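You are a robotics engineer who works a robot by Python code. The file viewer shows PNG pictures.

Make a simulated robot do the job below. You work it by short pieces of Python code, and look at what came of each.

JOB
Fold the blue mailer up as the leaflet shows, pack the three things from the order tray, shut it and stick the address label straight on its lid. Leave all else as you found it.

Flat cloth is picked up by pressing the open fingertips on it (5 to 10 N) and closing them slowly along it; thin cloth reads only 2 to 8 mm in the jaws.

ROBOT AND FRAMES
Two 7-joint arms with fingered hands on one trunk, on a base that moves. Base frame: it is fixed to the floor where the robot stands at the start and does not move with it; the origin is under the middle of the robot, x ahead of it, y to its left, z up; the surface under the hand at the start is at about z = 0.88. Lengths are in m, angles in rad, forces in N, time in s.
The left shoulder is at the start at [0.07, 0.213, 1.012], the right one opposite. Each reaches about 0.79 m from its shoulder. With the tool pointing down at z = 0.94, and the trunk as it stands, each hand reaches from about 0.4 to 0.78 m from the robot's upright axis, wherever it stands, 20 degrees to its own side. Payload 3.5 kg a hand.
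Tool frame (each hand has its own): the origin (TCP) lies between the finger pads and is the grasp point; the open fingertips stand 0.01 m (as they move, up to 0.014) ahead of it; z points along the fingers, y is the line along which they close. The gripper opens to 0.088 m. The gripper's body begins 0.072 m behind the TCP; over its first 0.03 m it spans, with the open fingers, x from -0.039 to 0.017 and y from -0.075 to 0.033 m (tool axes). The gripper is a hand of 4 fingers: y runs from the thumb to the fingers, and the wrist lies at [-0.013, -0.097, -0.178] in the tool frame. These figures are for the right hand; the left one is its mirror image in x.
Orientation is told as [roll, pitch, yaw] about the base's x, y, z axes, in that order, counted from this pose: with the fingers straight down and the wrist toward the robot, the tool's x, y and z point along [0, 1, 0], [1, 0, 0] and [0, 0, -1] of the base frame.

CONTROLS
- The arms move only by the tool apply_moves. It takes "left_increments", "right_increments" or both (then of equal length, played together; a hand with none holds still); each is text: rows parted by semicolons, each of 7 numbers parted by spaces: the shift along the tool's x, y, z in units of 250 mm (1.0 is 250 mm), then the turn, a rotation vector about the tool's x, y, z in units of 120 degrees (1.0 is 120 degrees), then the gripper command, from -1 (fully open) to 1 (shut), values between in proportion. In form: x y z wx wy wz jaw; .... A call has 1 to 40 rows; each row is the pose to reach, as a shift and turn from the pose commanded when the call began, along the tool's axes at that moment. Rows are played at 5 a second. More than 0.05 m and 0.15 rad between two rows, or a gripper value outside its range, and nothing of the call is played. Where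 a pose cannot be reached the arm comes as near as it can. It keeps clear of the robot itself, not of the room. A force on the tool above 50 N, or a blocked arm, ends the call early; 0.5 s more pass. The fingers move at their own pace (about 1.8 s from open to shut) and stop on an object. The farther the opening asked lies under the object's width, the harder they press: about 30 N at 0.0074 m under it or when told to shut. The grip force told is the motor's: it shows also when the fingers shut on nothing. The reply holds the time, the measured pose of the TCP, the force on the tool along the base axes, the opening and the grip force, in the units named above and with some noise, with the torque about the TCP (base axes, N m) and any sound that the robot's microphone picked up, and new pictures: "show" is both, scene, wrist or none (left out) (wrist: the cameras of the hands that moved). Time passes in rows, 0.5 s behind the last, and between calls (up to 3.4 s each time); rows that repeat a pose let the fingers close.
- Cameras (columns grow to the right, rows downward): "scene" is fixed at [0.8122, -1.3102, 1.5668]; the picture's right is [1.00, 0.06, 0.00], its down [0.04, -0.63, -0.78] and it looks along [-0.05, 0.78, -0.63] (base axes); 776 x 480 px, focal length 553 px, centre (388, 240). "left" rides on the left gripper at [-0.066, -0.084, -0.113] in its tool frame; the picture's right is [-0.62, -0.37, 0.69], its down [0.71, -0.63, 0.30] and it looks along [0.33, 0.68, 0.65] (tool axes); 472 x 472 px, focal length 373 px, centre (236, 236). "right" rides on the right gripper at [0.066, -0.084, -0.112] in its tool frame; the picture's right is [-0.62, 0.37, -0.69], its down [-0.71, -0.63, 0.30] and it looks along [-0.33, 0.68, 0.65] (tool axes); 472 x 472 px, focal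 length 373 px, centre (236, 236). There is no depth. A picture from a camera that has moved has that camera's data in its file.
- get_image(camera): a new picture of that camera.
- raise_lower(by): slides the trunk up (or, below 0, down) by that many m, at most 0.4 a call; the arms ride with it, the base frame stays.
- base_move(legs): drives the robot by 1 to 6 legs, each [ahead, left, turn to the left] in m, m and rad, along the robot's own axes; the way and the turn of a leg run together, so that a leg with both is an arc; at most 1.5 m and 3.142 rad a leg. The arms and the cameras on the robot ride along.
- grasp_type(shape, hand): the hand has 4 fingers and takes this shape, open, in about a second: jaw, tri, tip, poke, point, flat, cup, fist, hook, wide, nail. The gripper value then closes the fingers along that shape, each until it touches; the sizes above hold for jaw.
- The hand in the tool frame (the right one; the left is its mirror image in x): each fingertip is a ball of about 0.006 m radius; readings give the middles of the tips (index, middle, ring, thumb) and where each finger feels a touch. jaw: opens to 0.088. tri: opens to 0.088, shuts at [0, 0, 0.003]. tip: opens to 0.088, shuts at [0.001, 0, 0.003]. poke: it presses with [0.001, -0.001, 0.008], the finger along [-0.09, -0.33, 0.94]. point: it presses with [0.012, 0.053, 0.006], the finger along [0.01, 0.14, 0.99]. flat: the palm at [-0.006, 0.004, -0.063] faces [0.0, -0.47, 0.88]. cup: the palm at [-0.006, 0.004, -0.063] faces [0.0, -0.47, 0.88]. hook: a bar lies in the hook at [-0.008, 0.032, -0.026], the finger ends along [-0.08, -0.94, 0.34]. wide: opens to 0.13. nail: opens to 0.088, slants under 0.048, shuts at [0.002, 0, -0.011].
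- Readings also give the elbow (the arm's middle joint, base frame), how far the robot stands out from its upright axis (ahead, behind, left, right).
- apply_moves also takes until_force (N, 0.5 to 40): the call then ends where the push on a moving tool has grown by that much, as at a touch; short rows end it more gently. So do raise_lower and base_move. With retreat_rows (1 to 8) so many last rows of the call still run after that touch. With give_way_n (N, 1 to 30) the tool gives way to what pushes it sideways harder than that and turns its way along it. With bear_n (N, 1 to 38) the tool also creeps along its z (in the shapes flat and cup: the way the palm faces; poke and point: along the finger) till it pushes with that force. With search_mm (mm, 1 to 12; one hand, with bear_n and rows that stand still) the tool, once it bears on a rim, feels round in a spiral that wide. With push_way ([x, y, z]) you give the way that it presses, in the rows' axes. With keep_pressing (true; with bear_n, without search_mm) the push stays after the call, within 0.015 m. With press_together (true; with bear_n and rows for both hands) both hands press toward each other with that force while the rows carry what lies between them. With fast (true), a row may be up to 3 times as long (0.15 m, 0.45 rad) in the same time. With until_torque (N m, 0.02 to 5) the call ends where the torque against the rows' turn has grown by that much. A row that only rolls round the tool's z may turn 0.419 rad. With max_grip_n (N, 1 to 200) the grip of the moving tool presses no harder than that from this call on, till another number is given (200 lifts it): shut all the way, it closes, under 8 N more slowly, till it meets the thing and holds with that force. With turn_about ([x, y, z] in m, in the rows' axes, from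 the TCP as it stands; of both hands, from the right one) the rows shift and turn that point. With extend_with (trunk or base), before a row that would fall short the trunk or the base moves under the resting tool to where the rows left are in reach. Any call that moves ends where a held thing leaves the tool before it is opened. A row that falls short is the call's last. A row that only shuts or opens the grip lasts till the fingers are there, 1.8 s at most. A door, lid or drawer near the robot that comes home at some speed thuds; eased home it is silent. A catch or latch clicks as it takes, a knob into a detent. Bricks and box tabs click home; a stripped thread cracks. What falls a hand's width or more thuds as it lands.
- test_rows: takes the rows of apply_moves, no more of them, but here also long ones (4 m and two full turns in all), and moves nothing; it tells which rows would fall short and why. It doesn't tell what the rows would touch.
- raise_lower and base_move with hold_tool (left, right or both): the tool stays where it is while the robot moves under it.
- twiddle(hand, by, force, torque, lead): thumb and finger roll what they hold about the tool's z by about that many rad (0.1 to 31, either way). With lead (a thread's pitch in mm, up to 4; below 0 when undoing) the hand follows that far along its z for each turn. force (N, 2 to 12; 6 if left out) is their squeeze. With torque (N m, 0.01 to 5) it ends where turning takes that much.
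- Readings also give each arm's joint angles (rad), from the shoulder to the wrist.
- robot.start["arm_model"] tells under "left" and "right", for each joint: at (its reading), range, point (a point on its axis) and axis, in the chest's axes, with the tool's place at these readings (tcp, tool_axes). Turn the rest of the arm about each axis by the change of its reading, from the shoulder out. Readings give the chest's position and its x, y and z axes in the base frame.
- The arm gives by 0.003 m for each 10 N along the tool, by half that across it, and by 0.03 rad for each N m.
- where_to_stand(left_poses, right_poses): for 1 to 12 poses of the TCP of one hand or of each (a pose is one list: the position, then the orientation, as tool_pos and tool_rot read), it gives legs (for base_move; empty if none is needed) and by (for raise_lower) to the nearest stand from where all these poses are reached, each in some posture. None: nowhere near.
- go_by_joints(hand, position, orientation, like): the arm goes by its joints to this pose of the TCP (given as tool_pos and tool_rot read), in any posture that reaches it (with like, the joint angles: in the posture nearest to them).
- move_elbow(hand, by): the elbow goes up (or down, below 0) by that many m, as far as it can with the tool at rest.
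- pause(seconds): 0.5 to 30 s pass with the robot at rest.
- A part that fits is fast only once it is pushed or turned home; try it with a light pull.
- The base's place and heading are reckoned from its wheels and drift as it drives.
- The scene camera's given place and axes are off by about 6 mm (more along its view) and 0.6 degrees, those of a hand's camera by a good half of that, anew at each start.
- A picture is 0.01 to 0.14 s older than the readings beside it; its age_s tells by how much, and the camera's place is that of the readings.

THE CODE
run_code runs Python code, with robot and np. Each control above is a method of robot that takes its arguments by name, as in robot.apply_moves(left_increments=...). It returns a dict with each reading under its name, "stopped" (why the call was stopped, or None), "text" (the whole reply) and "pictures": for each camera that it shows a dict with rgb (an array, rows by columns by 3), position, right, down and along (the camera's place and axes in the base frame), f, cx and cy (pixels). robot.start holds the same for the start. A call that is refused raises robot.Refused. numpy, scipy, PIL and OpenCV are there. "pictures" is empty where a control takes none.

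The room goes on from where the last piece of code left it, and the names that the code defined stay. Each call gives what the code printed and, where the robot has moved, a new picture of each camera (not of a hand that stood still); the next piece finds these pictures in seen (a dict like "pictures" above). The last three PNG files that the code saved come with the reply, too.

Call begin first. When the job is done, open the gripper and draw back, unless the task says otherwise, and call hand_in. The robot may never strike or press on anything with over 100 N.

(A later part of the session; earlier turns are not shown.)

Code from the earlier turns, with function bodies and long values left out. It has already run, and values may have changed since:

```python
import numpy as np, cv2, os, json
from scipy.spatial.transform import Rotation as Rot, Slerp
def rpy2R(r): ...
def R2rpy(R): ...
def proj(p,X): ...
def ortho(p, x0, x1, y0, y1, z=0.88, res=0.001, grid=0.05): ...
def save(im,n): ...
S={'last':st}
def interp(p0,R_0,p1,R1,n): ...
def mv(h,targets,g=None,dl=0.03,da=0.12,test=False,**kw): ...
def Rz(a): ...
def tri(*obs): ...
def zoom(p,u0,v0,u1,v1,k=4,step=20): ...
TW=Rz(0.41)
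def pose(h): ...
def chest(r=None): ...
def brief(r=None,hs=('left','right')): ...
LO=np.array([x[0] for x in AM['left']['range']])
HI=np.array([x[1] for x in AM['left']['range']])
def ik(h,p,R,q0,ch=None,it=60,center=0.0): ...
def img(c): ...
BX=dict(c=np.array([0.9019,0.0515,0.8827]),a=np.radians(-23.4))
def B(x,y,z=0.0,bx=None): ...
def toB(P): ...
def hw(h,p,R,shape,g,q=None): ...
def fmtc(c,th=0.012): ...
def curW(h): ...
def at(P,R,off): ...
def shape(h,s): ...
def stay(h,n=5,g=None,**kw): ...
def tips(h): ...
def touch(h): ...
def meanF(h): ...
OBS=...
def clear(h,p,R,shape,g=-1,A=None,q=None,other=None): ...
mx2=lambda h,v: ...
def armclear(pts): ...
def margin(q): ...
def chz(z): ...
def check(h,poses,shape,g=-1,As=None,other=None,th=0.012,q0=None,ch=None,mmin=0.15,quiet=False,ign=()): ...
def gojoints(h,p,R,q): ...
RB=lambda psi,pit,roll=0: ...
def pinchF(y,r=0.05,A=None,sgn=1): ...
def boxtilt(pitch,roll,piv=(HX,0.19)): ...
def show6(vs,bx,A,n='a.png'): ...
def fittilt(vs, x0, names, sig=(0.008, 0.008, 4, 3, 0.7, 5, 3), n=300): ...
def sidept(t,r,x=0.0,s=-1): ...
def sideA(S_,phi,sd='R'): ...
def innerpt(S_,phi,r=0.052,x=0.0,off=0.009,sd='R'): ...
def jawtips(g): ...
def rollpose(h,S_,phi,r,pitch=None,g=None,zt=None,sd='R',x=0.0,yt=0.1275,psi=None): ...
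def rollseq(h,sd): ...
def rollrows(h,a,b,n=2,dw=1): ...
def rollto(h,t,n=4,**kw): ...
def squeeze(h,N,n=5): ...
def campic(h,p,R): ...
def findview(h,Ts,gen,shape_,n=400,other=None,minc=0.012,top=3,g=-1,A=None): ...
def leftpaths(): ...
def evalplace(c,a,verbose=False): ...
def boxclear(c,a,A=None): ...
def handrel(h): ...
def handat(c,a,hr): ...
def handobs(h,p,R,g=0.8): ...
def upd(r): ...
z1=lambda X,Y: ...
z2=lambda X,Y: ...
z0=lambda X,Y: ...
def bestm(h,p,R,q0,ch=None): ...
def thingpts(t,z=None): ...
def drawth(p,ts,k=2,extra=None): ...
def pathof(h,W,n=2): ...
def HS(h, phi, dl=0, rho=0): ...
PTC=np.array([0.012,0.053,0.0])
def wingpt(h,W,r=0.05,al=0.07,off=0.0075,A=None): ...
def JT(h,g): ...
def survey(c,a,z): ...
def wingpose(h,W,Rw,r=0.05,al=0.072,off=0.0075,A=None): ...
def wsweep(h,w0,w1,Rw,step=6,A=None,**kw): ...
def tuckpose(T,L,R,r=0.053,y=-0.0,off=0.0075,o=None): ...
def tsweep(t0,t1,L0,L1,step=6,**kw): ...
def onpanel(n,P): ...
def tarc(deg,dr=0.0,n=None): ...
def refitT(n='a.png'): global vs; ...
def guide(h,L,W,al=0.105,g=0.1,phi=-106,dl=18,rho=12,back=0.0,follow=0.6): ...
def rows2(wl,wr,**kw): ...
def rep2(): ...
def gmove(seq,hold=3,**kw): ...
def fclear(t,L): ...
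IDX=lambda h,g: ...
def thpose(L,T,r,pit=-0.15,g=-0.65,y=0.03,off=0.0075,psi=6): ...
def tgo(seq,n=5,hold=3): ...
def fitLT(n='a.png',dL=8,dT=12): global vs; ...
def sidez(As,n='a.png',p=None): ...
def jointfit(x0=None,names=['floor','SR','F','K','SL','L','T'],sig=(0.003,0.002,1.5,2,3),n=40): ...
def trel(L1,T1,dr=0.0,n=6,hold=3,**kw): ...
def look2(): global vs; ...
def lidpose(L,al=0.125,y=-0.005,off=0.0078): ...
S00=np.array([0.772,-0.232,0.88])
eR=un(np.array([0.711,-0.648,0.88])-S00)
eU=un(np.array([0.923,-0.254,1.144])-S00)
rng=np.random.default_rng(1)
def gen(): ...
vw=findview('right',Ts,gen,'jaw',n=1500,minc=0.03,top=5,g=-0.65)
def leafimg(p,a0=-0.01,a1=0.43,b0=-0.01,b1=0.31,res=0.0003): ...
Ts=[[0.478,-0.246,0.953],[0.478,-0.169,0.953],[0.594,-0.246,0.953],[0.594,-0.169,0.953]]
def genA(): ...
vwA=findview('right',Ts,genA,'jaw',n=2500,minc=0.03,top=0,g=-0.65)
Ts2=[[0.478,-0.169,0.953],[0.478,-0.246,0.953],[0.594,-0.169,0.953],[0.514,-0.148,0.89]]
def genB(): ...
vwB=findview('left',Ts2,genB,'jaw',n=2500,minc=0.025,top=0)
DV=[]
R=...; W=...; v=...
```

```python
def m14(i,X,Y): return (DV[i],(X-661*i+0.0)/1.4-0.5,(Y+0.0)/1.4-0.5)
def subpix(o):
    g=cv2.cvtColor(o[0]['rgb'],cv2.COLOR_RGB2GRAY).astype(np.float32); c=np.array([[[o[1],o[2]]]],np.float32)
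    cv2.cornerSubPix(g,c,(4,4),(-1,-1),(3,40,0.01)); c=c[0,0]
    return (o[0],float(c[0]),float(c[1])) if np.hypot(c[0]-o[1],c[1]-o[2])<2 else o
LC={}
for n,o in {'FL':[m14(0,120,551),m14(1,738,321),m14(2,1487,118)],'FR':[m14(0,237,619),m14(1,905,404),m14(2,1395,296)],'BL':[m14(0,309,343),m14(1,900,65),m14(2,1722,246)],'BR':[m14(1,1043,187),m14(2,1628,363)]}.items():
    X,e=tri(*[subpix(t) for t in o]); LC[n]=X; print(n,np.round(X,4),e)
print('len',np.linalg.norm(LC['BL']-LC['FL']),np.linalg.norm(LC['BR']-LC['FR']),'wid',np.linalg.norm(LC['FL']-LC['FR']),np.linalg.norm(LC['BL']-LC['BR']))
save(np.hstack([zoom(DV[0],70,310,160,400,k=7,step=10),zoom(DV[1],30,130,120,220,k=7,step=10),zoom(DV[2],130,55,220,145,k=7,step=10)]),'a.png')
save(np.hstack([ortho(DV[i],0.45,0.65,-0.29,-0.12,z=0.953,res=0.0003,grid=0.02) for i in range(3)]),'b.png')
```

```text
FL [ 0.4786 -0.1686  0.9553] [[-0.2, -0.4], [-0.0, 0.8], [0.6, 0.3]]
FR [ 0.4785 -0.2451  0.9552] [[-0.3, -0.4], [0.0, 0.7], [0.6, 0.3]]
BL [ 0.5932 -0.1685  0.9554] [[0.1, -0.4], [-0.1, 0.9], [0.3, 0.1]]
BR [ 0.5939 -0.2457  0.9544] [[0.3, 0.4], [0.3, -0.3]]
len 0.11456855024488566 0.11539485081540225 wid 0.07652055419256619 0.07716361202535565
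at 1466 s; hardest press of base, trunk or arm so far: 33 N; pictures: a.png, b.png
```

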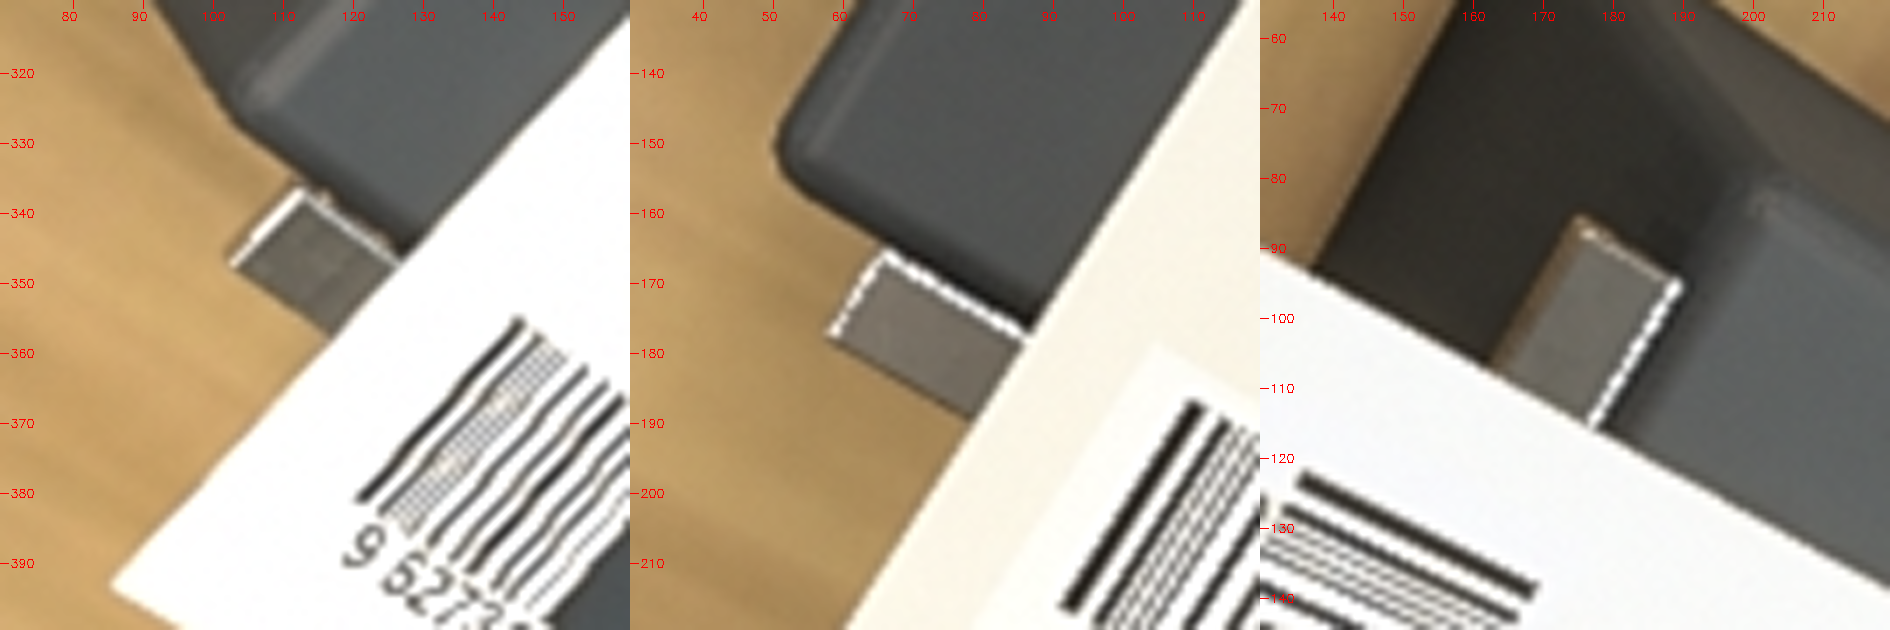

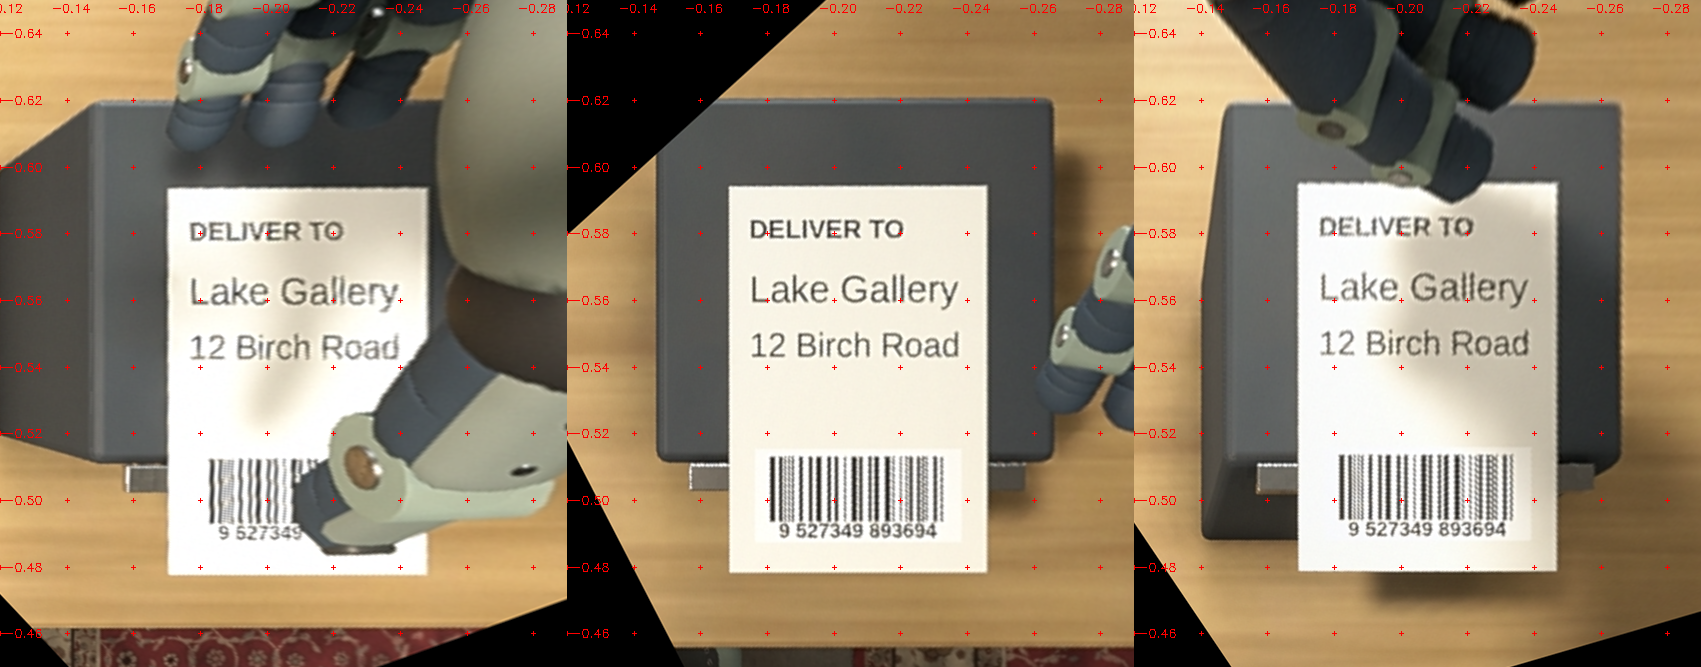

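```python
OBS['disp']=([0.503,-0.268,0.8],[0.622,-0.146,0.955]); OBS['lab']=([0.478,-0.246,0.953],[0.594,-0.168,0.956])
def PU(psi,tilt=0,roll=0):
    # palm up: thumb on top; psi heading of tool z; tilt about v (nose down)
    f=np.radians(psi); z=np.array([np.cos(f),np.sin(f),0]); y=np.array([0,0,-1.]); x=np.cross(y,z)
    return Rot.from_rotvec([0,np.radians(tilt),0]).as_matrix()@np.c_[x,y,z]
def multi(h,p,R,ch,n=25):
    out=[]
    for i in range(n):
        q,e,pts=ik(h,p,R,rng.uniform(LO*0.8,HI*0.8),ch,it=80,center=0.15)
        if e<1e-3: out.append((margin(q),q,pts))
    out.sort(key=lambda t:-t[0]); return out
for h,psis in(('right',(0,20,40,60)),('left',(0,-20,-40,-60))):
    for psi in psis:
        for z in(1.15,1.27):
            o=multi(h,np.array([0.487,-0.207,0.955]),PU(psi),chz(z),14)
            s='-' if not o else 'm%.2f %s elb %s ac %.3f'%(o[0][0],np.round(o[0][1],1),np.round(o[0][2][3],2),armclear(o[0][2])[0])
            print(h,psi,z,s)
def basepose(p,R): return (TW.T@np.array(p)).tolist()+list(map(float,R2rpy(TW.T@R)))
for psi in(0,20,40):
    print(psi,robot.where_to_stand(right_poses=[basepose([0.487,-0.207,0.955],PU(psi)),basepose([0.45,-0.215,0.955],PU(psi)),basepose([0.675,0.035,0.99],PU(psi,17))])['text'])
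```

```text
right 0 1.15 -
right 0 1.27 -
right 20 1.15 -
right 20 1.27 m0.05 [ 1.   1.3  0.7  2.5 -1.   0.5  0.7] elb [ 0.28 -0.47  1.2 ] ac 0.149
right 40 1.15 -
right 40 1.27 m0.17 [ 1.9  1.2 -0.2  2.3 -0.8  0.2  0.9] elb [ 0.32 -0.47  1.28] ac 0.138
right 60 1.15 m0.07 [-0.8  1.  -2.3  2.4  1.1 -0.3  1.1] elb [ 0.14 -0.46  1.05] ac 0.131
right 60 1.27 m0.35 [ 2.   0.9 -0.4  2.2 -0.8 -0.1  1. ] elb [ 0.38 -0.43  1.32] ac 0.131
left 0 1.15 -
left 0 1.27 -
left -20 1.15 m0.05 [ 0.9 -0.3  1.5  1.8  0.1  1.8  1.4] elb [0.42 0.11 0.98] ac 0.038
left -20 1.27 m0.08 [ 0.9 -0.3  1.3  1.6  0.1  1.6  1.7] elb [0.42 0.12 1.09] ac 0.137
left -40 1.15 m0.24 [ 0.7 -0.2  1.7  2.   0.3  1.6  1.2] elb [0.41 0.16 0.94] ac 0.001
left -40 1.27 m0.30 [ 0.8 -0.1  1.2  1.7 -0.5  1.3  0.9] elb [0.42 0.18 1.06] ac 0.119
left -60 1.15 m0.33 [ 1.3 -0.1  1.6  2.   1.   0.9  2.2] elb [0.5  0.18 1.08] ac 0.131
left -60 1.27 m0.50 [0.7 0.1 1.6 1.8 0.1 1.  0.9] elb [0.4  0.23 1.04] ac 0.101
code247:20: UserWarning: Gimbal lock detected. Setting third angle to zero since it is not possible to uniquely determine all angles.
  print(psi,robot.where_to_stand(right_poses=[basepose([0.487,-0.207,0.955],PU(psi)),basepose([0.45,-0.215,0.955],PU(psi)),basepose([0.675,0.035,0.99],PU(psi,17))])['text'])
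0 legs: [[-0.075, 0.0, 0.0]]
by: 0.1
20 legs: [[0.0, 0.075, 0.0]]
by: 0.1
40 legs: []
by: 0.1
at 1469 s; hardest press of base, trunk or arm so far: 33 N; pictures: scene
```

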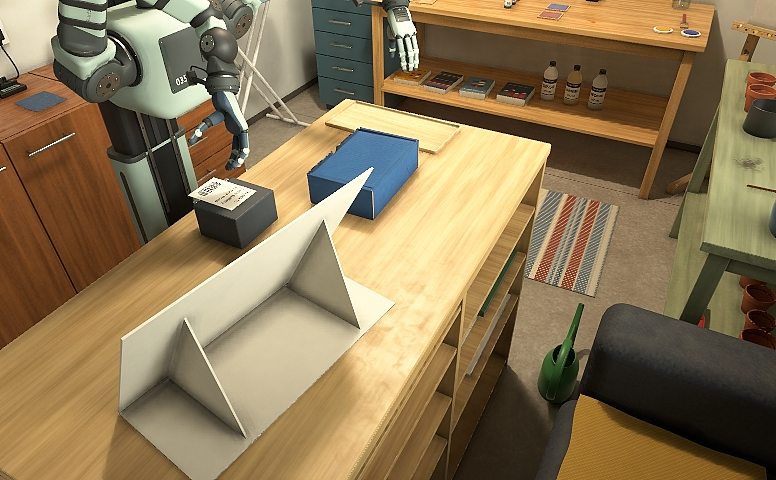

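```python
import warnings; warnings.filterwarnings('ignore')
c,C=chest(); print(np.round(c,3),np.round(C,3).tolist())
print('\n'.join(l for l in S['last']['text'].split('\n') if any(k in l for k in('base','stands','trunk','chest','ahead'))))
for back,z in[(0.14,1.15),(0.14,1.22),(0.14,1.27)]:
    ch=(np.array([c[0]-back,c[1],z]),C)
    for psi in(0,15):
        for p in([0.489,-0.207,0.955],[0.44,-0.215,0.955]):
            o=multi('right',np.array(p),PU(psi),ch,10)
            print(back,z,psi,p[0],'-' if not o else 'm%.2f %s elb %s ac %.3f'%(o[0][0],np.round(o[0][1],1),np.round(o[0][2][3],2),armclear(o[0][2])[0]))
for back,z in[(0.02,1.15),(0.02,1.22),(0.02,1.27),(0.06,1.22)]:
    ch=(np.array([c[0]-back,c[1],z]),C)
    for psi in(0,15):
        o=multi('right',np.array([0.678,0.036,0.99]),PU(psi,17),ch,10)
        print('box',back,z,psi,'-' if not o else 'm%.2f %s elb %s ac %.3f'%(o[0][0],np.round(o[0][1],1),np.round(o[0][2][3],2),armclear(o[0][2])[0]))
```

```text
[0.149 0.02  1.15 ] [[1.0, -0.003, 0.003], [0.003, 1.0, 0.001], [-0.003, -0.001, 1.0]]
trunk travel left (down, up): [-0.714, 0.126]
stands out: [0.596, 0.265, 0.461, 0.312]
chest position: [0.145, -0.0413, 1.1498]
chest axes: [[0.9185, -0.3954, -0.0027], [0.3954, 0.9185, -0.0009], [0.0028, -0.0002, 1.0]]
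hardest press of base, trunk or arm so far: 33 N
0.14 1.15 0 0.489 m0.07 [ 0.3  0.7  2.3  2.4 -1.3  1.5 -0.3] elb [ 0.17 -0.37  0.93] ac 0.152
0.14 1.15 0 0.44 -
0.14 1.15 15 0.489 m0.09 [1.4 1.4 1.5 2.4 0.6 0.7 1.9] elb [ 0.17 -0.47  1.13] ac 0.150
0.14 1.15 15 0.44 -
0.14 1.22 0 0.489 m0.19 [1.  1.2 1.6 2.3 0.1 1.2 1.7] elb [ 0.2  -0.45  1.14] ac 0.152
0.14 1.22 0 0.44 m0.05 [ 1.1  1.1  1.   2.5 -1.1  1.2  0.8] elb [ 0.2  -0.45  1.14] ac 0.196
0.14 1.22 15 0.489 m0.22 [ 2.   1.   0.2  2.3 -0.4  0.8  1.7] elb [ 0.25 -0.43  1.27] ac 0.150
0.14 1.22 15 0.44 m0.09 [ 1.8 -0.3 -0.1  2.4  1.3  1.7 -1.7] elb [ 0.36 -0.11  1.24] ac 0.192
0.14 1.27 0 0.489 m0.32 [ 1.5  0.9  0.7  2.2 -0.5  1.1  1.6] elb [ 0.27 -0.42  1.23] ac 0.152
0.14 1.27 0 0.44 m0.21 [ 1.7  0.1  0.3  2.3  1.1  1.4 -2.3] elb [ 0.37 -0.21  1.29] ac 0.195
0.14 1.27 15 0.489 m0.35 [ 1.6  1.1  0.6  2.2 -0.4  0.8  1.5] elb [ 0.23 -0.44  1.25] ac 0.150
0.14 1.27 15 0.44 m0.23 [ 1.6  1.   0.3  2.3 -0.8  0.8  1.2] elb [ 0.24 -0.44  1.25] ac 0.194
box 0.02 1.15 0 m0.17 [ 2.4 -0.2  0.8  1.7  0.7 -0.  -2.8] elb [ 0.41 -0.1   1.34] ac 0.215
box 0.02 1.15 15 m0.12 [1.9 0.2 1.4 1.8 1.2 0.4 2.9] elb [ 0.48 -0.23  1.23] ac 0.192
box 0.02 1.22 0 m0.21 [ 0.8  0.   2.   1.7 -0.8  1.8  0.3] elb [ 0.42 -0.18  1.02] ac 0.029
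box 0.02 1.22 15 m0.29 [ 0.6 -0.   2.3  1.8 -1.   1.7 -0.3] elb [ 0.38 -0.16  0.99] ac 0.045
box 0.02 1.27 0 m0.37 [ 0.7  0.   2.1  1.6 -0.7  1.6  0.4] elb [ 0.39 -0.17  1.05] ac 0.065
box 0.02 1.27 15 m0.35 [1.4 0.3 1.6 1.7 1.1 0.7 2.6] elb [ 0.48 -0.24  1.22] ac 0.192
box 0.06 1.22 0 m0.13 [1.6 0.  1.5 1.4 1.3 0.6 2.9] elb [ 0.45 -0.17  1.22] ac 0.207
box 0.06 1.22 15 m0.37 [1.6 0.2 1.5 1.6 1.1 0.5 2.6] elb [ 0.45 -0.23  1.22] ac 0.192
at 1469 s; hardest press of base, trunk or arm so far: 33 N; pictures: none, as the robot has not moved
```

```python
ch=chz(1.27)
for psi in(50,58,66):
    for p in([0.4915,-0.225,0.955],[0.4915,-0.207,0.955]):
        R=PU(psi); o=multi('right',np.array(p),R,ch,12); o2=multi('right',np.array(p)-R[:,2]*0.05,R,ch,8)
        print(psi,p[1],'m%.2f %s elb %s ac %.3f'%(o[0][0],np.round(o[0][1],1),np.round(o[0][2][3],2),armclear(o[0][2])[0]),'| pre m%.2f'%o2[0][0],np.round(o2[0][1],1))
for z in(1.15,1.27):
    for tau in(16,20):
        far=B(0.0575,-0.019,0.0765); Rt_=Rz(BX['a'])@Rot.from_rotvec([0,np.radians(tau),0]).as_matrix()
        p=far+Rt_@np.array([-0.102,-0.018,0]); R=Rt_@PU(58)
        o=multi('right',p,R,chz(z),12); print('box',z,tau,np.round(toB(p),3),'m%.2f %s elb %s ac %.3f'%(o[0][0],np.round(o[0][1],1),np.round(o[0][2][3],2),armclear(o[0][2])[0]),fmtc(clear('right',p,R,'jaw',1),0.02))
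    oR=hw('right',p,R,'jaw',1,o[0][1])
    for psi,pit in[(-60,0),(-90,0),(-75,0.2),(-110,0)]:
        t=at(B(0.05,-0.019,0.086),RB(psi,pit),mx2('left',PTC)); ol=multi('left',t[0],t[1],chz(z),8)
        print('  left',psi,pit,'-' if not ol else 'm%.2f %s'%(ol[0][0],np.round(ol[0][1],1)),fmtc(clear('left',t[0],t[1],'point',-1,None,None,oR),0.02))
```

```text
50 -0.225 m0.30 [ 2.1  1.1 -0.4  2.2 -0.8 -0.   1. ] elb [ 0.35 -0.45  1.31] ac 0.141 | pre m0.34 [ 2.1  1.1 -0.6  2.2 -0.9 -0.2  1. ]
50 -0.207 m0.25 [ 2.1  1.2 -0.3  2.3 -0.6  0.   1. ] elb [ 0.31 -0.47  1.3 ] ac 0.131 | pre m0.27 [ 0.7  1.8  1.4  2.2 -0.2 -0.2  0.8]
58 -0.225 m0.38 [ 2.   1.  -0.4  2.1 -0.8 -0.2  1. ] elb [ 0.37 -0.44  1.32] ac 0.138 | pre m0.44 [ 2.1  1.  -0.6  2.1 -0.9 -0.3  1. ]
58 -0.207 m0.34 [ 2.   0.9 -0.4  2.2 -0.8 -0.1  1. ] elb [ 0.38 -0.44  1.32] ac 0.129 | pre m0.39 [ 2.1  1.  -0.6  2.1 -0.8 -0.3  1. ]
66 -0.225 m0.46 [ 2.   0.9 -0.4  2.1 -0.8 -0.3  1.1] elb [ 0.39 -0.43  1.32] ac 0.134 | pre m0.54 [ 2.1  1.  -0.5  2.  -0.8 -0.4  1. ]
66 -0.207 m0.41 [ 2.   0.9 -0.4  2.1 -0.8 -0.2  1. ] elb [ 0.39 -0.43  1.32] ac 0.127 | pre m0.49 [ 2.1  0.9 -0.5  2.  -0.9 -0.4  1. ]
box 1.15 16 [-0.041 -0.037  0.105] m0.69 [ 1.8  0.7  1.2  1.8  0.5 -0.2  1.9] elb [ 0.46 -0.35  1.21] ac 0.113 index/L:1 index/F:2 index/T:3 mid/L:4 mid/F:5 mid/T:5 palm/F:8 index/TR:10 index/IR:10 palm/L:10 palm/T:10 index/WR:11 palm/TR:11 palm/IR:11 palm/WR:14 palm/SR:14 index/SR:14 index/FR:15 palm/FR:16
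box 1.15 20 [-0.038 -0.037  0.111] m0.75 [ 1.7  0.7  1.4  1.8  0.7 -0.2  1.9] elb [ 0.47 -0.35  1.18] ac 0.124 index/L:9 index/F:12 index/T:12 mid/L:13 mid/F:14 mid/T:14 index/TR:16 index/IR:16 palm/F:18 index/WR:18 palm/TR:19 palm/IR:19 palm/L:19 palm/T:19 index/SR:20
  left -60 0 m0.75 [ 1.9  0.4  1.2  1.3  0.7 -0.4 -1.5] index/L:2 index/K:19
  left -90 0 m0.52 [ 1.8  0.1  0.6  0.7 -0.1 -1.2 -1.4] index/L:2 index/K:19
  left -75 0.2 m0.43 [ 2.   0.   0.4  0.9 -0.1 -0.9 -1.1] index/L:2 index/K:19
  left -110 0 - index/L:2
box 1.27 16 [-0.041 -0.037  0.105] m0.84 [ 1.3  0.7  1.5  1.7  0.6 -0.   1.6] elb [ 0.46 -0.35  1.21] ac 0.113 index/L:1 index/F:2 index/T:3 mid/L:4 mid/F:5 mid/T:5 palm/F:8 index/TR:10 index/IR:10 palm/L:10 palm/T:10 index/WR:11 palm/TR:11 palm/IR:11 palm/WR:14 palm/SR:14 index/SR:14 index/FR:15 palm/FR:16
box 1.27 20 [-0.038 -0.037  0.111] m0.86 [ 1.4  0.6  1.4  1.6  0.6 -0.1  1.7] elb [ 0.47 -0.34  1.23] ac 0.124 index/L:9 index/F:12 index/T:12 mid/L:13 mid/F:14 mid/T:14 index/TR:16 index/IR:16 palm/F:18 index/WR:18 palm/TR:19 palm/IR:19 palm/L:19 palm/T:19 index/SR:20
  left -60 0 m0.80 [ 1.6  0.4  1.2  1.2  0.6 -0.3 -1.7] index/L:2 index/K:19
  left -90 0 m0.35 [ 1.5  0.   0.6  0.4 -0.1 -1.1 -1.6] index/L:2 index/K:19
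  left -75 0.2 m0.47 [ 1.7  0.1  0.7  0.8  0.4 -0.8 -1.6] index/L:2 index/K:19
  left -110 0 - index/L:2
at 1469 s; hardest press of base, trunk or arm so far: 33 N; pictures: none, as the robot has not moved
```

```python
upd(robot.raise_lower(by=0.115)); brief(); print(chest()[0])
Rk=PU(58); PK=np.array([0.4915,-0.215,0.955]); pre=PK-Rk[:,2]*0.045
def HSw(h,phi,dl=0,rho=0): return Rz(-BX['a'])@HS(h,phi,dl,rho)
p,R=pose('right')
W=[(np.array([0.58,-0.22,1.14]),rpy2R([0,0.2,0.6])),(np.array([0.58,-0.22,1.12]),HSw('right',-65,30,0)),(np.array([0.53,-0.24,1.08]),HSw('right',-58,8,-45)),(pre+[-0.005,-0.01,0.075],Rk),(pre,Rk),(PK,Rk)]
print(np.round(HSw('right',-58,0,-90)-Rk,2))
print(check('right',pathof('right',W,3),'jaw',g=0.45,other=curW('left'),th=0.02))
```

```text
t=1473.4 stop=None
 L p=[0.6794, 0.3005, 1.1965] rpy=[0.003, -0.002, -0.748] F=[0.7, -0.8, -0.1] gap=0.0809 gf=0.0 q=[2.73, 0.66, 0.2, 1.68, 0.19, -0.64, -1.13]
 R p=[0.5296, -0.2035, 1.1582] rpy=[-0.744, 0.837, 0.645] F=[-0.2, -0.1, 0.1] gap=0.0713 gf=0.1 q=[2.69, 0.15, 0.78, 2.26, 1.12, -0.38, -1.05]
[0.15115974 0.02099362 1.2656    ]
[[ 0.  0. -0.]
 [ 0. -0.  0.]
 [ 0.  0.  0.]]
0 ok   [2.6, 0.4, 0.8, 2.2, 1.1, -0.3, -1.1] m0.31 arm/lab 344 
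1 ok   [2.6, 0.7, 0.8, 2.1, 1.1, -0.3, -1.1] m0.37 arm/lab 344 
2 ok   [2.5, 1.0, 0.9, 2.1, 1.1, -0.3, -1.1] m0.39 arm/lab 338 
3 ok   [2.3, 1.4, 1.1, 2.2, 1.0, -0.1, -0.8] m0.33 arm/disp 307 
4 ok   [2.1, 1.6, 1.2, 2.3, 0.8, 0.0, -0.6] m0.20 arm/disp 265 
5 BAD  [2.0, 1.8, 1.0, 2.4, 0.4, 0.3, -0.4] m0.06 arm/lab 220 
6 BAD  [1.9, 1.9, 1.1, 2.5, 0.4, 0.3, -0.1] m0.04 arm/lab 215 
7 BAD  [1.8, 1.9, 1.1, 2.5, 0.4, 0.2, 0.1] m0.02 arm/lab 212 
8 BAD e0.002 [1.9, 2.0, 1.0, 2.5, 0.5, 0.2, 0.3] m0.02 arm/lab 210 
9 BAD  [1.7, 2.0, 1.1, 2.5, 0.5, -0.0, 0.5] m0.06 arm/lab 217 
10 BAD  [1.7, 2.1, 1.2, 2.4, 0.6, -0.2, 0.7] m0.13 arm/lab 221 
11 ok   [1.6, 2.0, 1.2, 2.3, 0.6, -0.4, 0.8] m0.22 arm/table 218 
12 ok   [1.6, 2.0, 1.1, 2.3, 0.5, -0.4, 0.8] m0.26 arm/table 193 
13 ok   [1.5, 1.9, 0.9, 2.2, 0.4, -0.3, 0.7] m0.31 arm/table 169 index/lab:8 mid/lab:13
14 ok   [1.5, 1.8, 0.8, 2.1, 0.3, -0.3, 0.7] m0.36 arm/table 145 index/lab:12 thumb/lab:15 mid/lab:17
15 ok   [1.5, 1.8, 0.8, 2.2, 0.2, -0.3, 0.7] m0.35 arm/table 142 index/lab:10 thumb/lab:12 mid/lab:12 index/disp:16
16 ok   [1.6, 1.7, 0.8, 2.2, 0.2, -0.2, 0.8] m0.33 arm/table 140 index/disp:8 index/lab:10 mid/lab:10 thumb/lab:12 mid/disp:19
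17 ok   [1.6, 1.7, 0.8, 2.2, 0.2, -0.2, 0.8] m0.32 arm/lab 134 index/disp:-0 index/lab:10 mid/lab:10 mid/disp:12 thumb/lab:12 thumb/disp:15
False
at 1474 s; hardest press of base, trunk or arm so far: 33 N; pictures: scene, right, left
```

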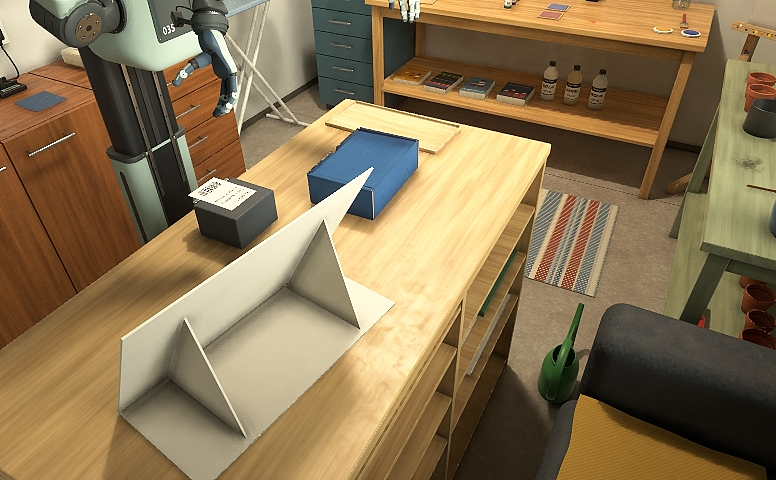

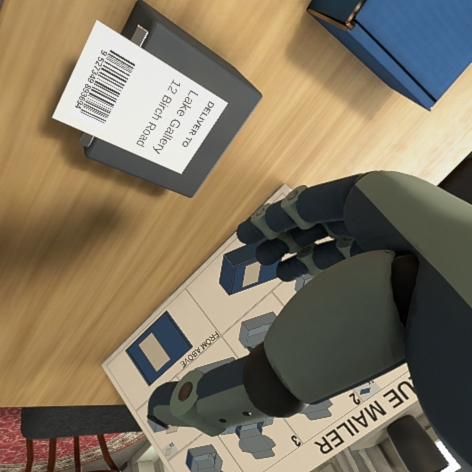

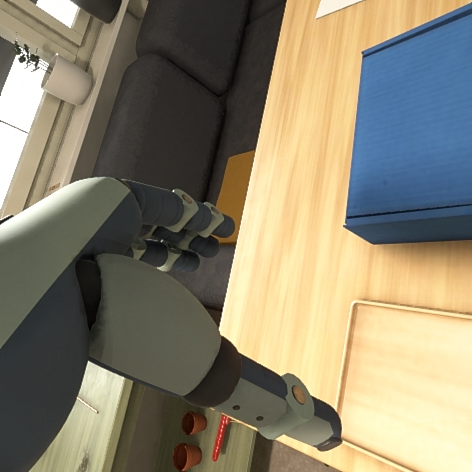

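```python
pre=PK-Rk[:,2]*0.055
W=[(np.array([0.64,-0.18,1.13]),rpy2R([0,0.2,0.6])),(np.array([0.67,-0.15,1.09]),HSw('right',-65,30,0)),(np.array([0.65,-0.16,1.06]),HSw('right',-62,8,-45)),(np.array([0.60,-0.19,1.035]),PU(62)),(pre+[-0.003,-0.01,0.065],PU(62)),(pre,Rk)]
ok=check('right',pathof('right',W,3)+[(PK,Rk)],'jaw',g=0.45,other=curW('left'),th=0.02,mmin=0.2); print(ok)
```

```text
0 ok   [2.6, 0.4, 0.8, 2.1, 1.1, -0.3, -1.1] m0.36 arm/lab 344 
1 ok   [2.5, 0.6, 0.8, 2.0, 1.0, -0.3, -1.1] m0.46 arm/lab 344 
2 ok   [2.4, 0.8, 0.9, 1.9, 0.9, -0.3, -1.0] m0.57 arm/lab 328 
3 ok   [2.2, 1.0, 1.0, 2.0, 0.8, -0.1, -0.7] m0.54 arm/lab 287 
4 ok   [2.0, 1.2, 1.1, 2.1, 0.5, 0.2, -0.5] m0.41 arm/disp 232 
5 ok   [1.8, 1.3, 1.0, 2.2, 0.0, 0.5, -0.3] m0.31 arm/lab 172 
6 ok   [1.7, 1.3, 1.0, 2.2, 0.1, 0.5, -0.0] m0.31 arm/lab 165 
7 ok   [1.7, 1.3, 1.0, 2.2, 0.1, 0.4, 0.3] m0.31 arm/lab 158 
8 ok   [1.7, 1.3, 1.0, 2.2, 0.1, 0.4, 0.6] m0.32 arm/disp 149 
9 ok   [1.7, 1.4, 1.0, 2.2, 0.3, 0.2, 0.8] m0.34 arm/disp 152 
10 ok   [1.7, 1.4, 1.0, 2.1, 0.4, -0.1, 1.0] m0.39 arm/disp 153 
11 ok   [1.7, 1.4, 1.0, 2.1, 0.4, -0.3, 1.1] m0.45 arm/disp 151 
12 ok   [1.7, 1.6, 1.0, 2.2, 0.5, -0.3, 1.0] m0.36 arm/disp 164 
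13 ok   [1.7, 1.8, 1.0, 2.2, 0.6, -0.4, 0.9] m0.31 arm/disp 189 
14 ok   [1.6, 2.0, 1.1, 2.2, 0.7, -0.5, 0.7] m0.30 arm/table 206 
15 ok   [1.6, 2.0, 1.0, 2.2, 0.6, -0.4, 0.7] m0.32 arm/table 186 
16 ok   [1.6, 1.9, 0.9, 2.2, 0.5, -0.4, 0.7] m0.35 arm/table 166 index/lab:16 mid/lab:20
17 ok   [1.6, 1.9, 0.8, 2.1, 0.3, -0.4, 0.7] m0.38 arm/table 147 index/lab:19
18 ok   [1.6, 1.7, 0.7, 2.2, 0.2, -0.2, 0.8] m0.32 arm/lab 134 index/disp:-0 index/lab:10 mid/lab:10 mid/disp:12 thumb/lab:12 thumb/disp:15
True
at 1474 s; hardest press of base, trunk or arm so far: 33 N; pictures: none, as the robot has not moved
```

```python
stay('right',2,0.45,max_grip_n=200)
for w in W[:4]:
    mv('right',[w],dl=0.025,da=0.1); print(np.round(S['last']['right_joint angles'],2),np.round(TW@S['last']['right_elbow'],3),S['last']['stopped'])
    if margin(np.array(S['last']['right_joint angles']))<0.12: print('margin!'); break
stay('right',5,1.0,max_grip_n=10); print('jaw',np.round(S['last']['right_fingertips'],4).tolist(),touch('right')); v1=img('right')
shape('right','tri'); print('tri open',np.round(S['last']['right_fingertips'],4).tolist()); stay('right',8,1.0); print('tri',np.round(S['last']['right_fingertips'],4).tolist(),touch('right')); v2=img('right')
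save(np.hstack([cv2.resize(t['rgb'],None,fx=1.5,fy=1.5,interpolation=cv2.INTER_CUBIC) for t in(v1,v2)]),'a.png')
```

```text
[ 2.48  0.7   0.69  1.9   0.74 -0.33 -0.96] [ 0.382 -0.369  1.439] None
[ 1.99  1.2   0.73  2.22 -0.07  0.51 -0.27] [ 0.34  -0.463  1.299] None
[1.93 1.25 0.72 2.21 0.05 0.36 0.59] [ 0.332 -0.468  1.282] None
[ 2.01  1.4   0.7   2.08  0.31 -0.27  1.16] [ 0.29  -0.479  1.274] None
jaw [[0.0049, 0.0048, 0.0037], [-0.0099, 0.001, 0.0026], [-0.0235, 0.0031, 0.0004], [0.0004, 0.0005, 0.0009]] None
tri open [[0.007, 0.0477, 0.0033], [-0.0081, 0.0479, 0.0037], [-0.0217, -0.0084, -0.044], [0.0004, -0.0469, 0.0012]]
tri [[0.0068, 0.0081, 0.0031], [-0.0069, 0.0028, 0.0034], [-0.0206, -0.0063, -0.0461], [0.0003, -0.0044, 0.0026]] None
at 1503 s; hardest press of base, trunk or arm so far: 33 N; pictures: scene, right, a.png
```

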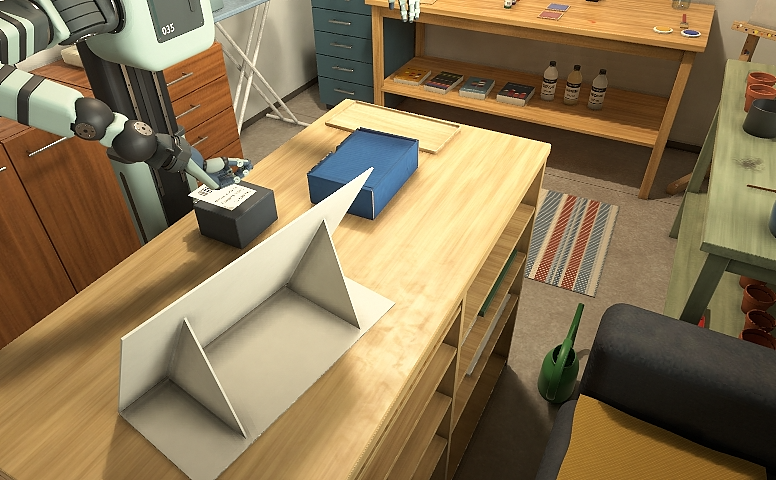

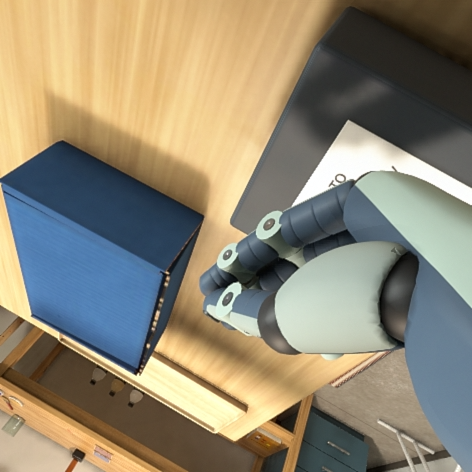

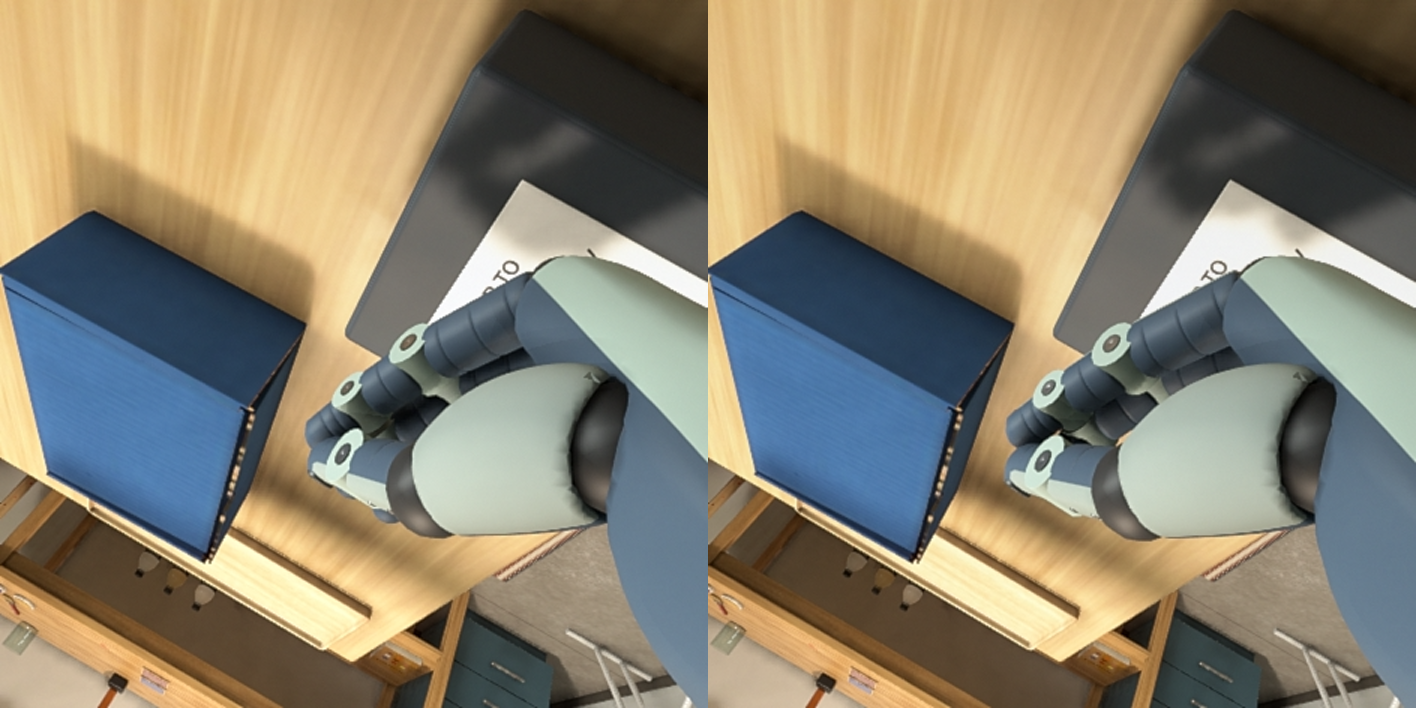

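```python
Rk=PU(57); PK=np.array([0.488,-0.215,0.955]); pre=PK-Rk[:,2]*0.05
stay('right',4,0.45,max_grip_n=200)
W2=[(pre+[-0.004,-0.012,0.075],PU(62)),(pre+[-0.002,-0.004,0.0],Rk),(PK-Rk[:,2]*0.035,Rk)]
if check('right',pathof('right',W2,3),'jaw',g=0.45,quiet=True,mmin=0.2):
    mv('right',W2[:1],dl=0.02); print(np.round(S['last']['right_joint angles'],2)); mv('right',W2[1:],dl=0.01,until_force=3); stay('right',3); brief(hs=('right',))
    v=img('right'); print(np.round(tips('right'),4))
    LAB=dict(c=np.array([0.536,-0.207,0.955]),a=0,su=0.115,sv=0.0768,z=0.955)
    save(drawth(v,[LAB],extra=tips('right')),'a.png')
```

```text
[ 1.89  2.1   1.05  2.25  0.9  -0.45  0.73]
t=1515.2 stop=None
 R p=[0.4689, -0.2449, 0.9564] rpy=[-0.716, 1.566, -2.86] F=[0.1, -0.7, -0.1] gap=0.0245 gf=0.1 q=[2.04, 2.04, 0.59, 2.18, 0.63, -0.25, 0.65]
  > left_mean force: [0.02, -0.02, -0.19]
  > right_mean force: [-0.01, 0.04, 0.09]
[[ 0.4775 -0.2469  0.9381]
 [ 0.4641 -0.2391  0.9396]
 [ 0.4254 -0.2731  0.9631]
 [ 0.4698 -0.2432  0.9748]]
at 1516 s; hardest press of base, trunk or arm so far: 33 N; pictures: scene, right, a.png
```

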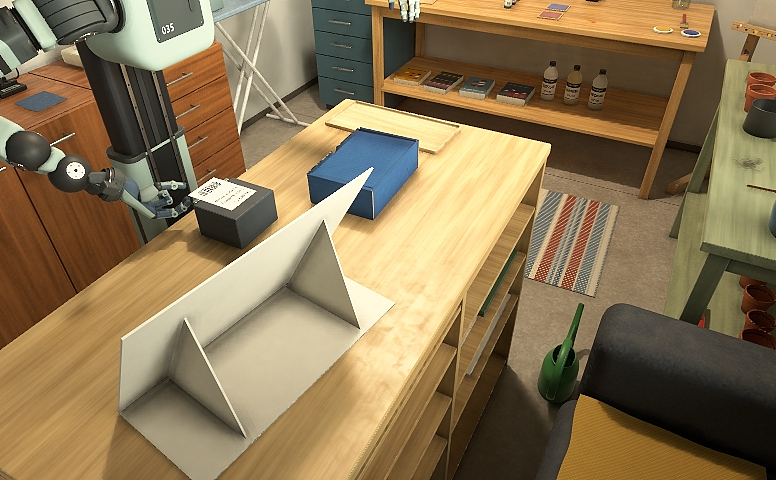

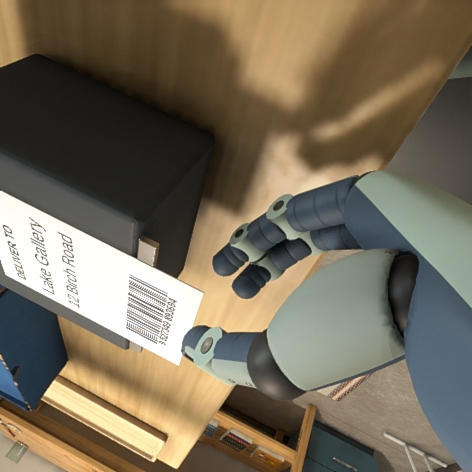

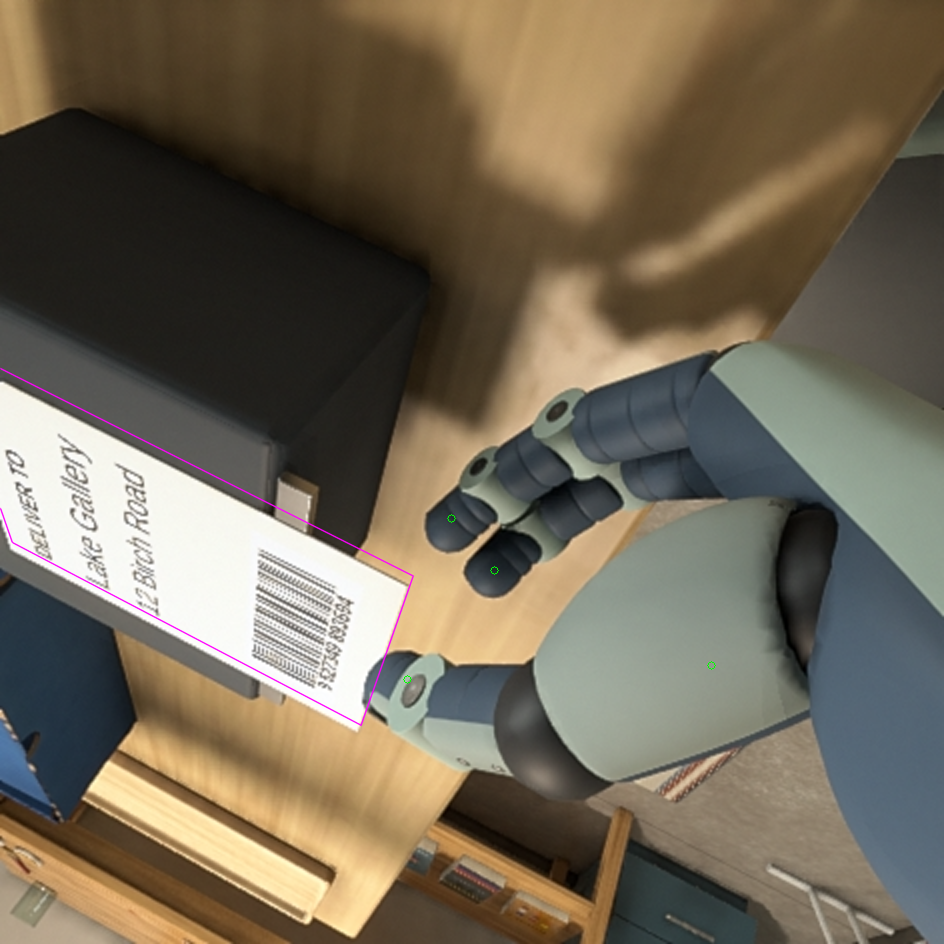

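```python
from scipy.optimize import least_squares
from scipy.ndimage import map_coordinates, gaussian_filter
LW,LH=0.115,0.0768
src=np.float32([subpix(m14(1,*t))[1:] for t in[(738,321),(905,404),(1043,187),(900,65)]])   # FL FR BR BL
LCORN=np.array([[-LW/2,LH/2],[-LW/2,-LH/2],[LW/2,-LH/2],[LW/2,LH/2]])
Hm=cv2.getPerspectiveTransform(np.float32(LCORN),src)
RES=0.0004; gx,gy=np.meshgrid(np.arange(-LW/2+0.003,LW/2-0.003,RES),np.arange(-LH/2+0.003,LH/2-0.003,RES),indexing='ij')
uv=cv2.perspectiveTransform(np.stack([gx,gy],-1).astype(np.float32),Hm)
gray=lambda p: cv2.cvtColor(p['rgb'],cv2.COLOR_RGB2GRAY).astype(np.float32)
TEX=map_coordinates(gray(DV[1]),[uv[...,1],uv[...,0]],order=3)
GP3=np.stack([gx,gy,0*gx],-1)
def band(I,s): return gaussian_filter(I,s)/np.maximum(gaussian_filter(I,12),20)-1
def labwarp(p,c,R):
    uv=proj(p,c+GP3@R.T); ok=(uv.min(-1)>1)&(uv[...,0]<p['rgb'].shape[1]-2)&(uv[...,1]<p['rgb'].shape[0]-2)
    g=p.setdefault('gray',gray(p)); return map_coordinates(g,[uv[...,1],uv[...,0]],order=1,mode='nearest'),ok
def labfit(views,c,R,scales=(6,3,1.5),dof=(1,1,1,1,1,1),verbose=True):
    dof=np.array(dof,float); u=np.array([1e-3]*3+[0.01]*3)*dof
    for s in scales:
        Tb=band(TEX,s); ms=[]
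        for p in views:
            I,ok=labwarp(p,c,R); br=cv2.morphologyEx(I,cv2.MORPH_CLOSE,np.ones((15,15),np.uint8)); ok&=br>0.55*np.percentile(br[ok],70)
            ms.append(cv2.erode(ok.astype(np.uint8),np.ones((17,17),np.uint8))[::2,::2]>0)
        def res(x):
            x=x*u; out=[]
            for p,m in zip(views,ms):
                I,_=labwarp(p,c+x[:3],Rot.from_rotvec(x[3:]).as_matrix()@R); a=band(I,s)[::2,::2][m]; b=Tb[::2,::2][m]
                out.append((a-a.mean())/(a.std()+1e-6)-(b-b.mean())/b.std())
            return np.concatenate(out)
        r=least_squares(lambda x:np.r_[res(x-10),0.3*(x-10)],np.full(6,10.),diff_step=5e-3,loss='soft_l1',max_nfev=25); x=(r.x-10)*u
        c=c+x[:3]; R=Rot.from_rotvec(x[3:]).as_matrix()@R
    if verbose: print('label',np.round(c,4),'rot deg',np.round(Rot.from_matrix(R).as_euler('xyz',degrees=True),2),'ncc %.2f'%(1-np.mean(r.fun[:-6]**2)/2),'cover',[round(m.mean(),2) for m in ms])
    return c,R
def drawlab(p,c,R,k=2,extra=None):
    im=cv2.resize(p['rgb'],None,fx=k,fy=k,interpolation=cv2.INTER_CUBIC).copy()
    for cc,RR,col in [(c,R,(255,0,255))]+(extra or []):
        uv=(proj(p,cc+np.c_[LCORN,np.zeros(4)]@RR.T)+.5)*k-.5; cv2.polylines(im,[np.round(uv*8).astype(np.int32)],True,col,1,cv2.LINE_AA,3)
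    return im
c0=np.array([0.536,-0.207,0.955])
for d in DV[1:]: labfit([d],c0,np.eye(3))
lc,lR=labfit([v],c0,np.eye(3)); lc2,lR2=labfit([v],c0,np.eye(3),dof=(1,1,1,0,0,1))
for a,b in((lc,lR),(lc2,lR2)): print('at pinch',np.round(a+b@np.array([-0.048,-0.008,0]),4))
save(drawlab(v,lc,lR),'a.png')
```

```text
label [ 0.5362 -0.2068  0.9546] rot deg [ 0.14 -0.27  0.05] ncc 1.00 cover [np.float64(1.0)]
label [ 0.5358 -0.2071  0.9548] rot deg [ 0.3   0.25 -0.15] ncc 0.93 cover [np.float64(1.0)]
label [ 0.5362 -0.2042  0.9559] rot deg [-0.05  0.02 -0.11] ncc 0.94 cover [np.float64(0.93)]
label [ 0.5363 -0.2039  0.9558] rot deg [ 0.    0.   -0.15] ncc 0.94 cover [np.float64(0.93)]
at pinch [ 0.4882 -0.2121  0.9559]
at pinch [ 0.4883 -0.2118  0.9558]
at 1516 s; hardest press of base, trunk or arm so far: 33 N; pictures: a.png
```

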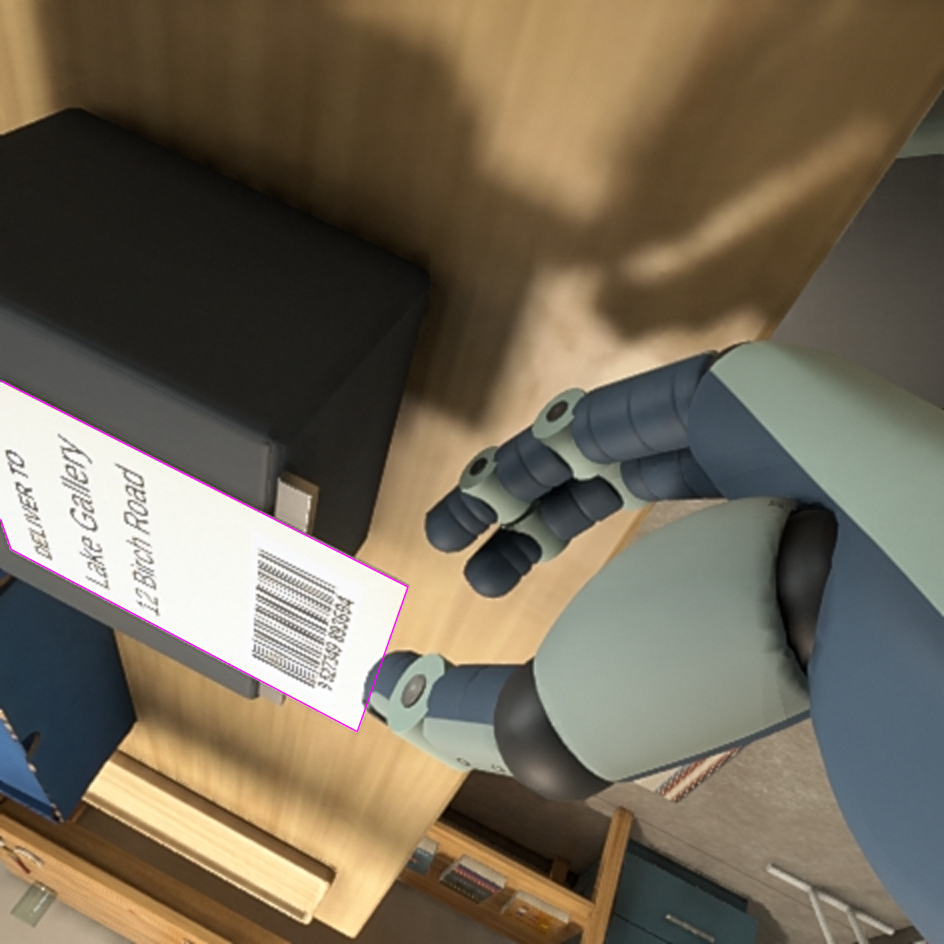

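```python
PK=np.array([0.4878,-0.213,0.9555])
mv('right',[(PK,Rk)],dl=0.004,until_force=2.5); stay('right',3); brief(hs=('right',)); print(np.round(tips('right'),4))
stay('right',4,0.8); print(np.round(tips('right'),4),touch('right'),meanF('right'))
v=img('right'); lc,lR=labfit([v],lc,lR); save(drawlab(v,lc,lR),'a.png'); print(np.round((tips('right')-lc)@lR,4))
```

```text
t=1521.9 stop=None
 R p=[0.4885, -0.2123, 0.9554] rpy=[-3.046, 1.568, 1.087] F=[-0.2, 1.1, -0.2] gap=0.0245 gf=0.0 q=[2.18, 1.96, 0.39, 2.22, 0.53, -0.14, 0.73]
  > left_mean force: [-0.06, 0.07, -0.12]
  > right_mean force: [-0.29, 0.03, -0.09]
[[ 0.4973 -0.2142  0.9371]
 [ 0.4839 -0.2063  0.9386]
 [ 0.4448 -0.2402  0.9618]
 [ 0.4893 -0.2106  0.9738]]
[[ 0.4965 -0.2125  0.9453]
 [ 0.4854 -0.2054  0.9444]
 [ 0.4454 -0.2388  0.9607]
 [ 0.4899 -0.2091  0.9674]] None [-0.1  0.1  0.4]
label [ 0.5363 -0.203   0.9559] rot deg [ 0.2  -0.11 -0.15] ncc 0.76 cover [np.float64(0.95)]
[[-0.0399 -0.0097 -0.0105]
 [-0.0509 -0.0026 -0.0114]
 [-0.0908 -0.0361  0.0051]
 [-0.0464 -0.0061  0.0116]]
at 1525 s; hardest press of base, trunk or arm so far: 33 N; pictures: scene, right, a.png
```

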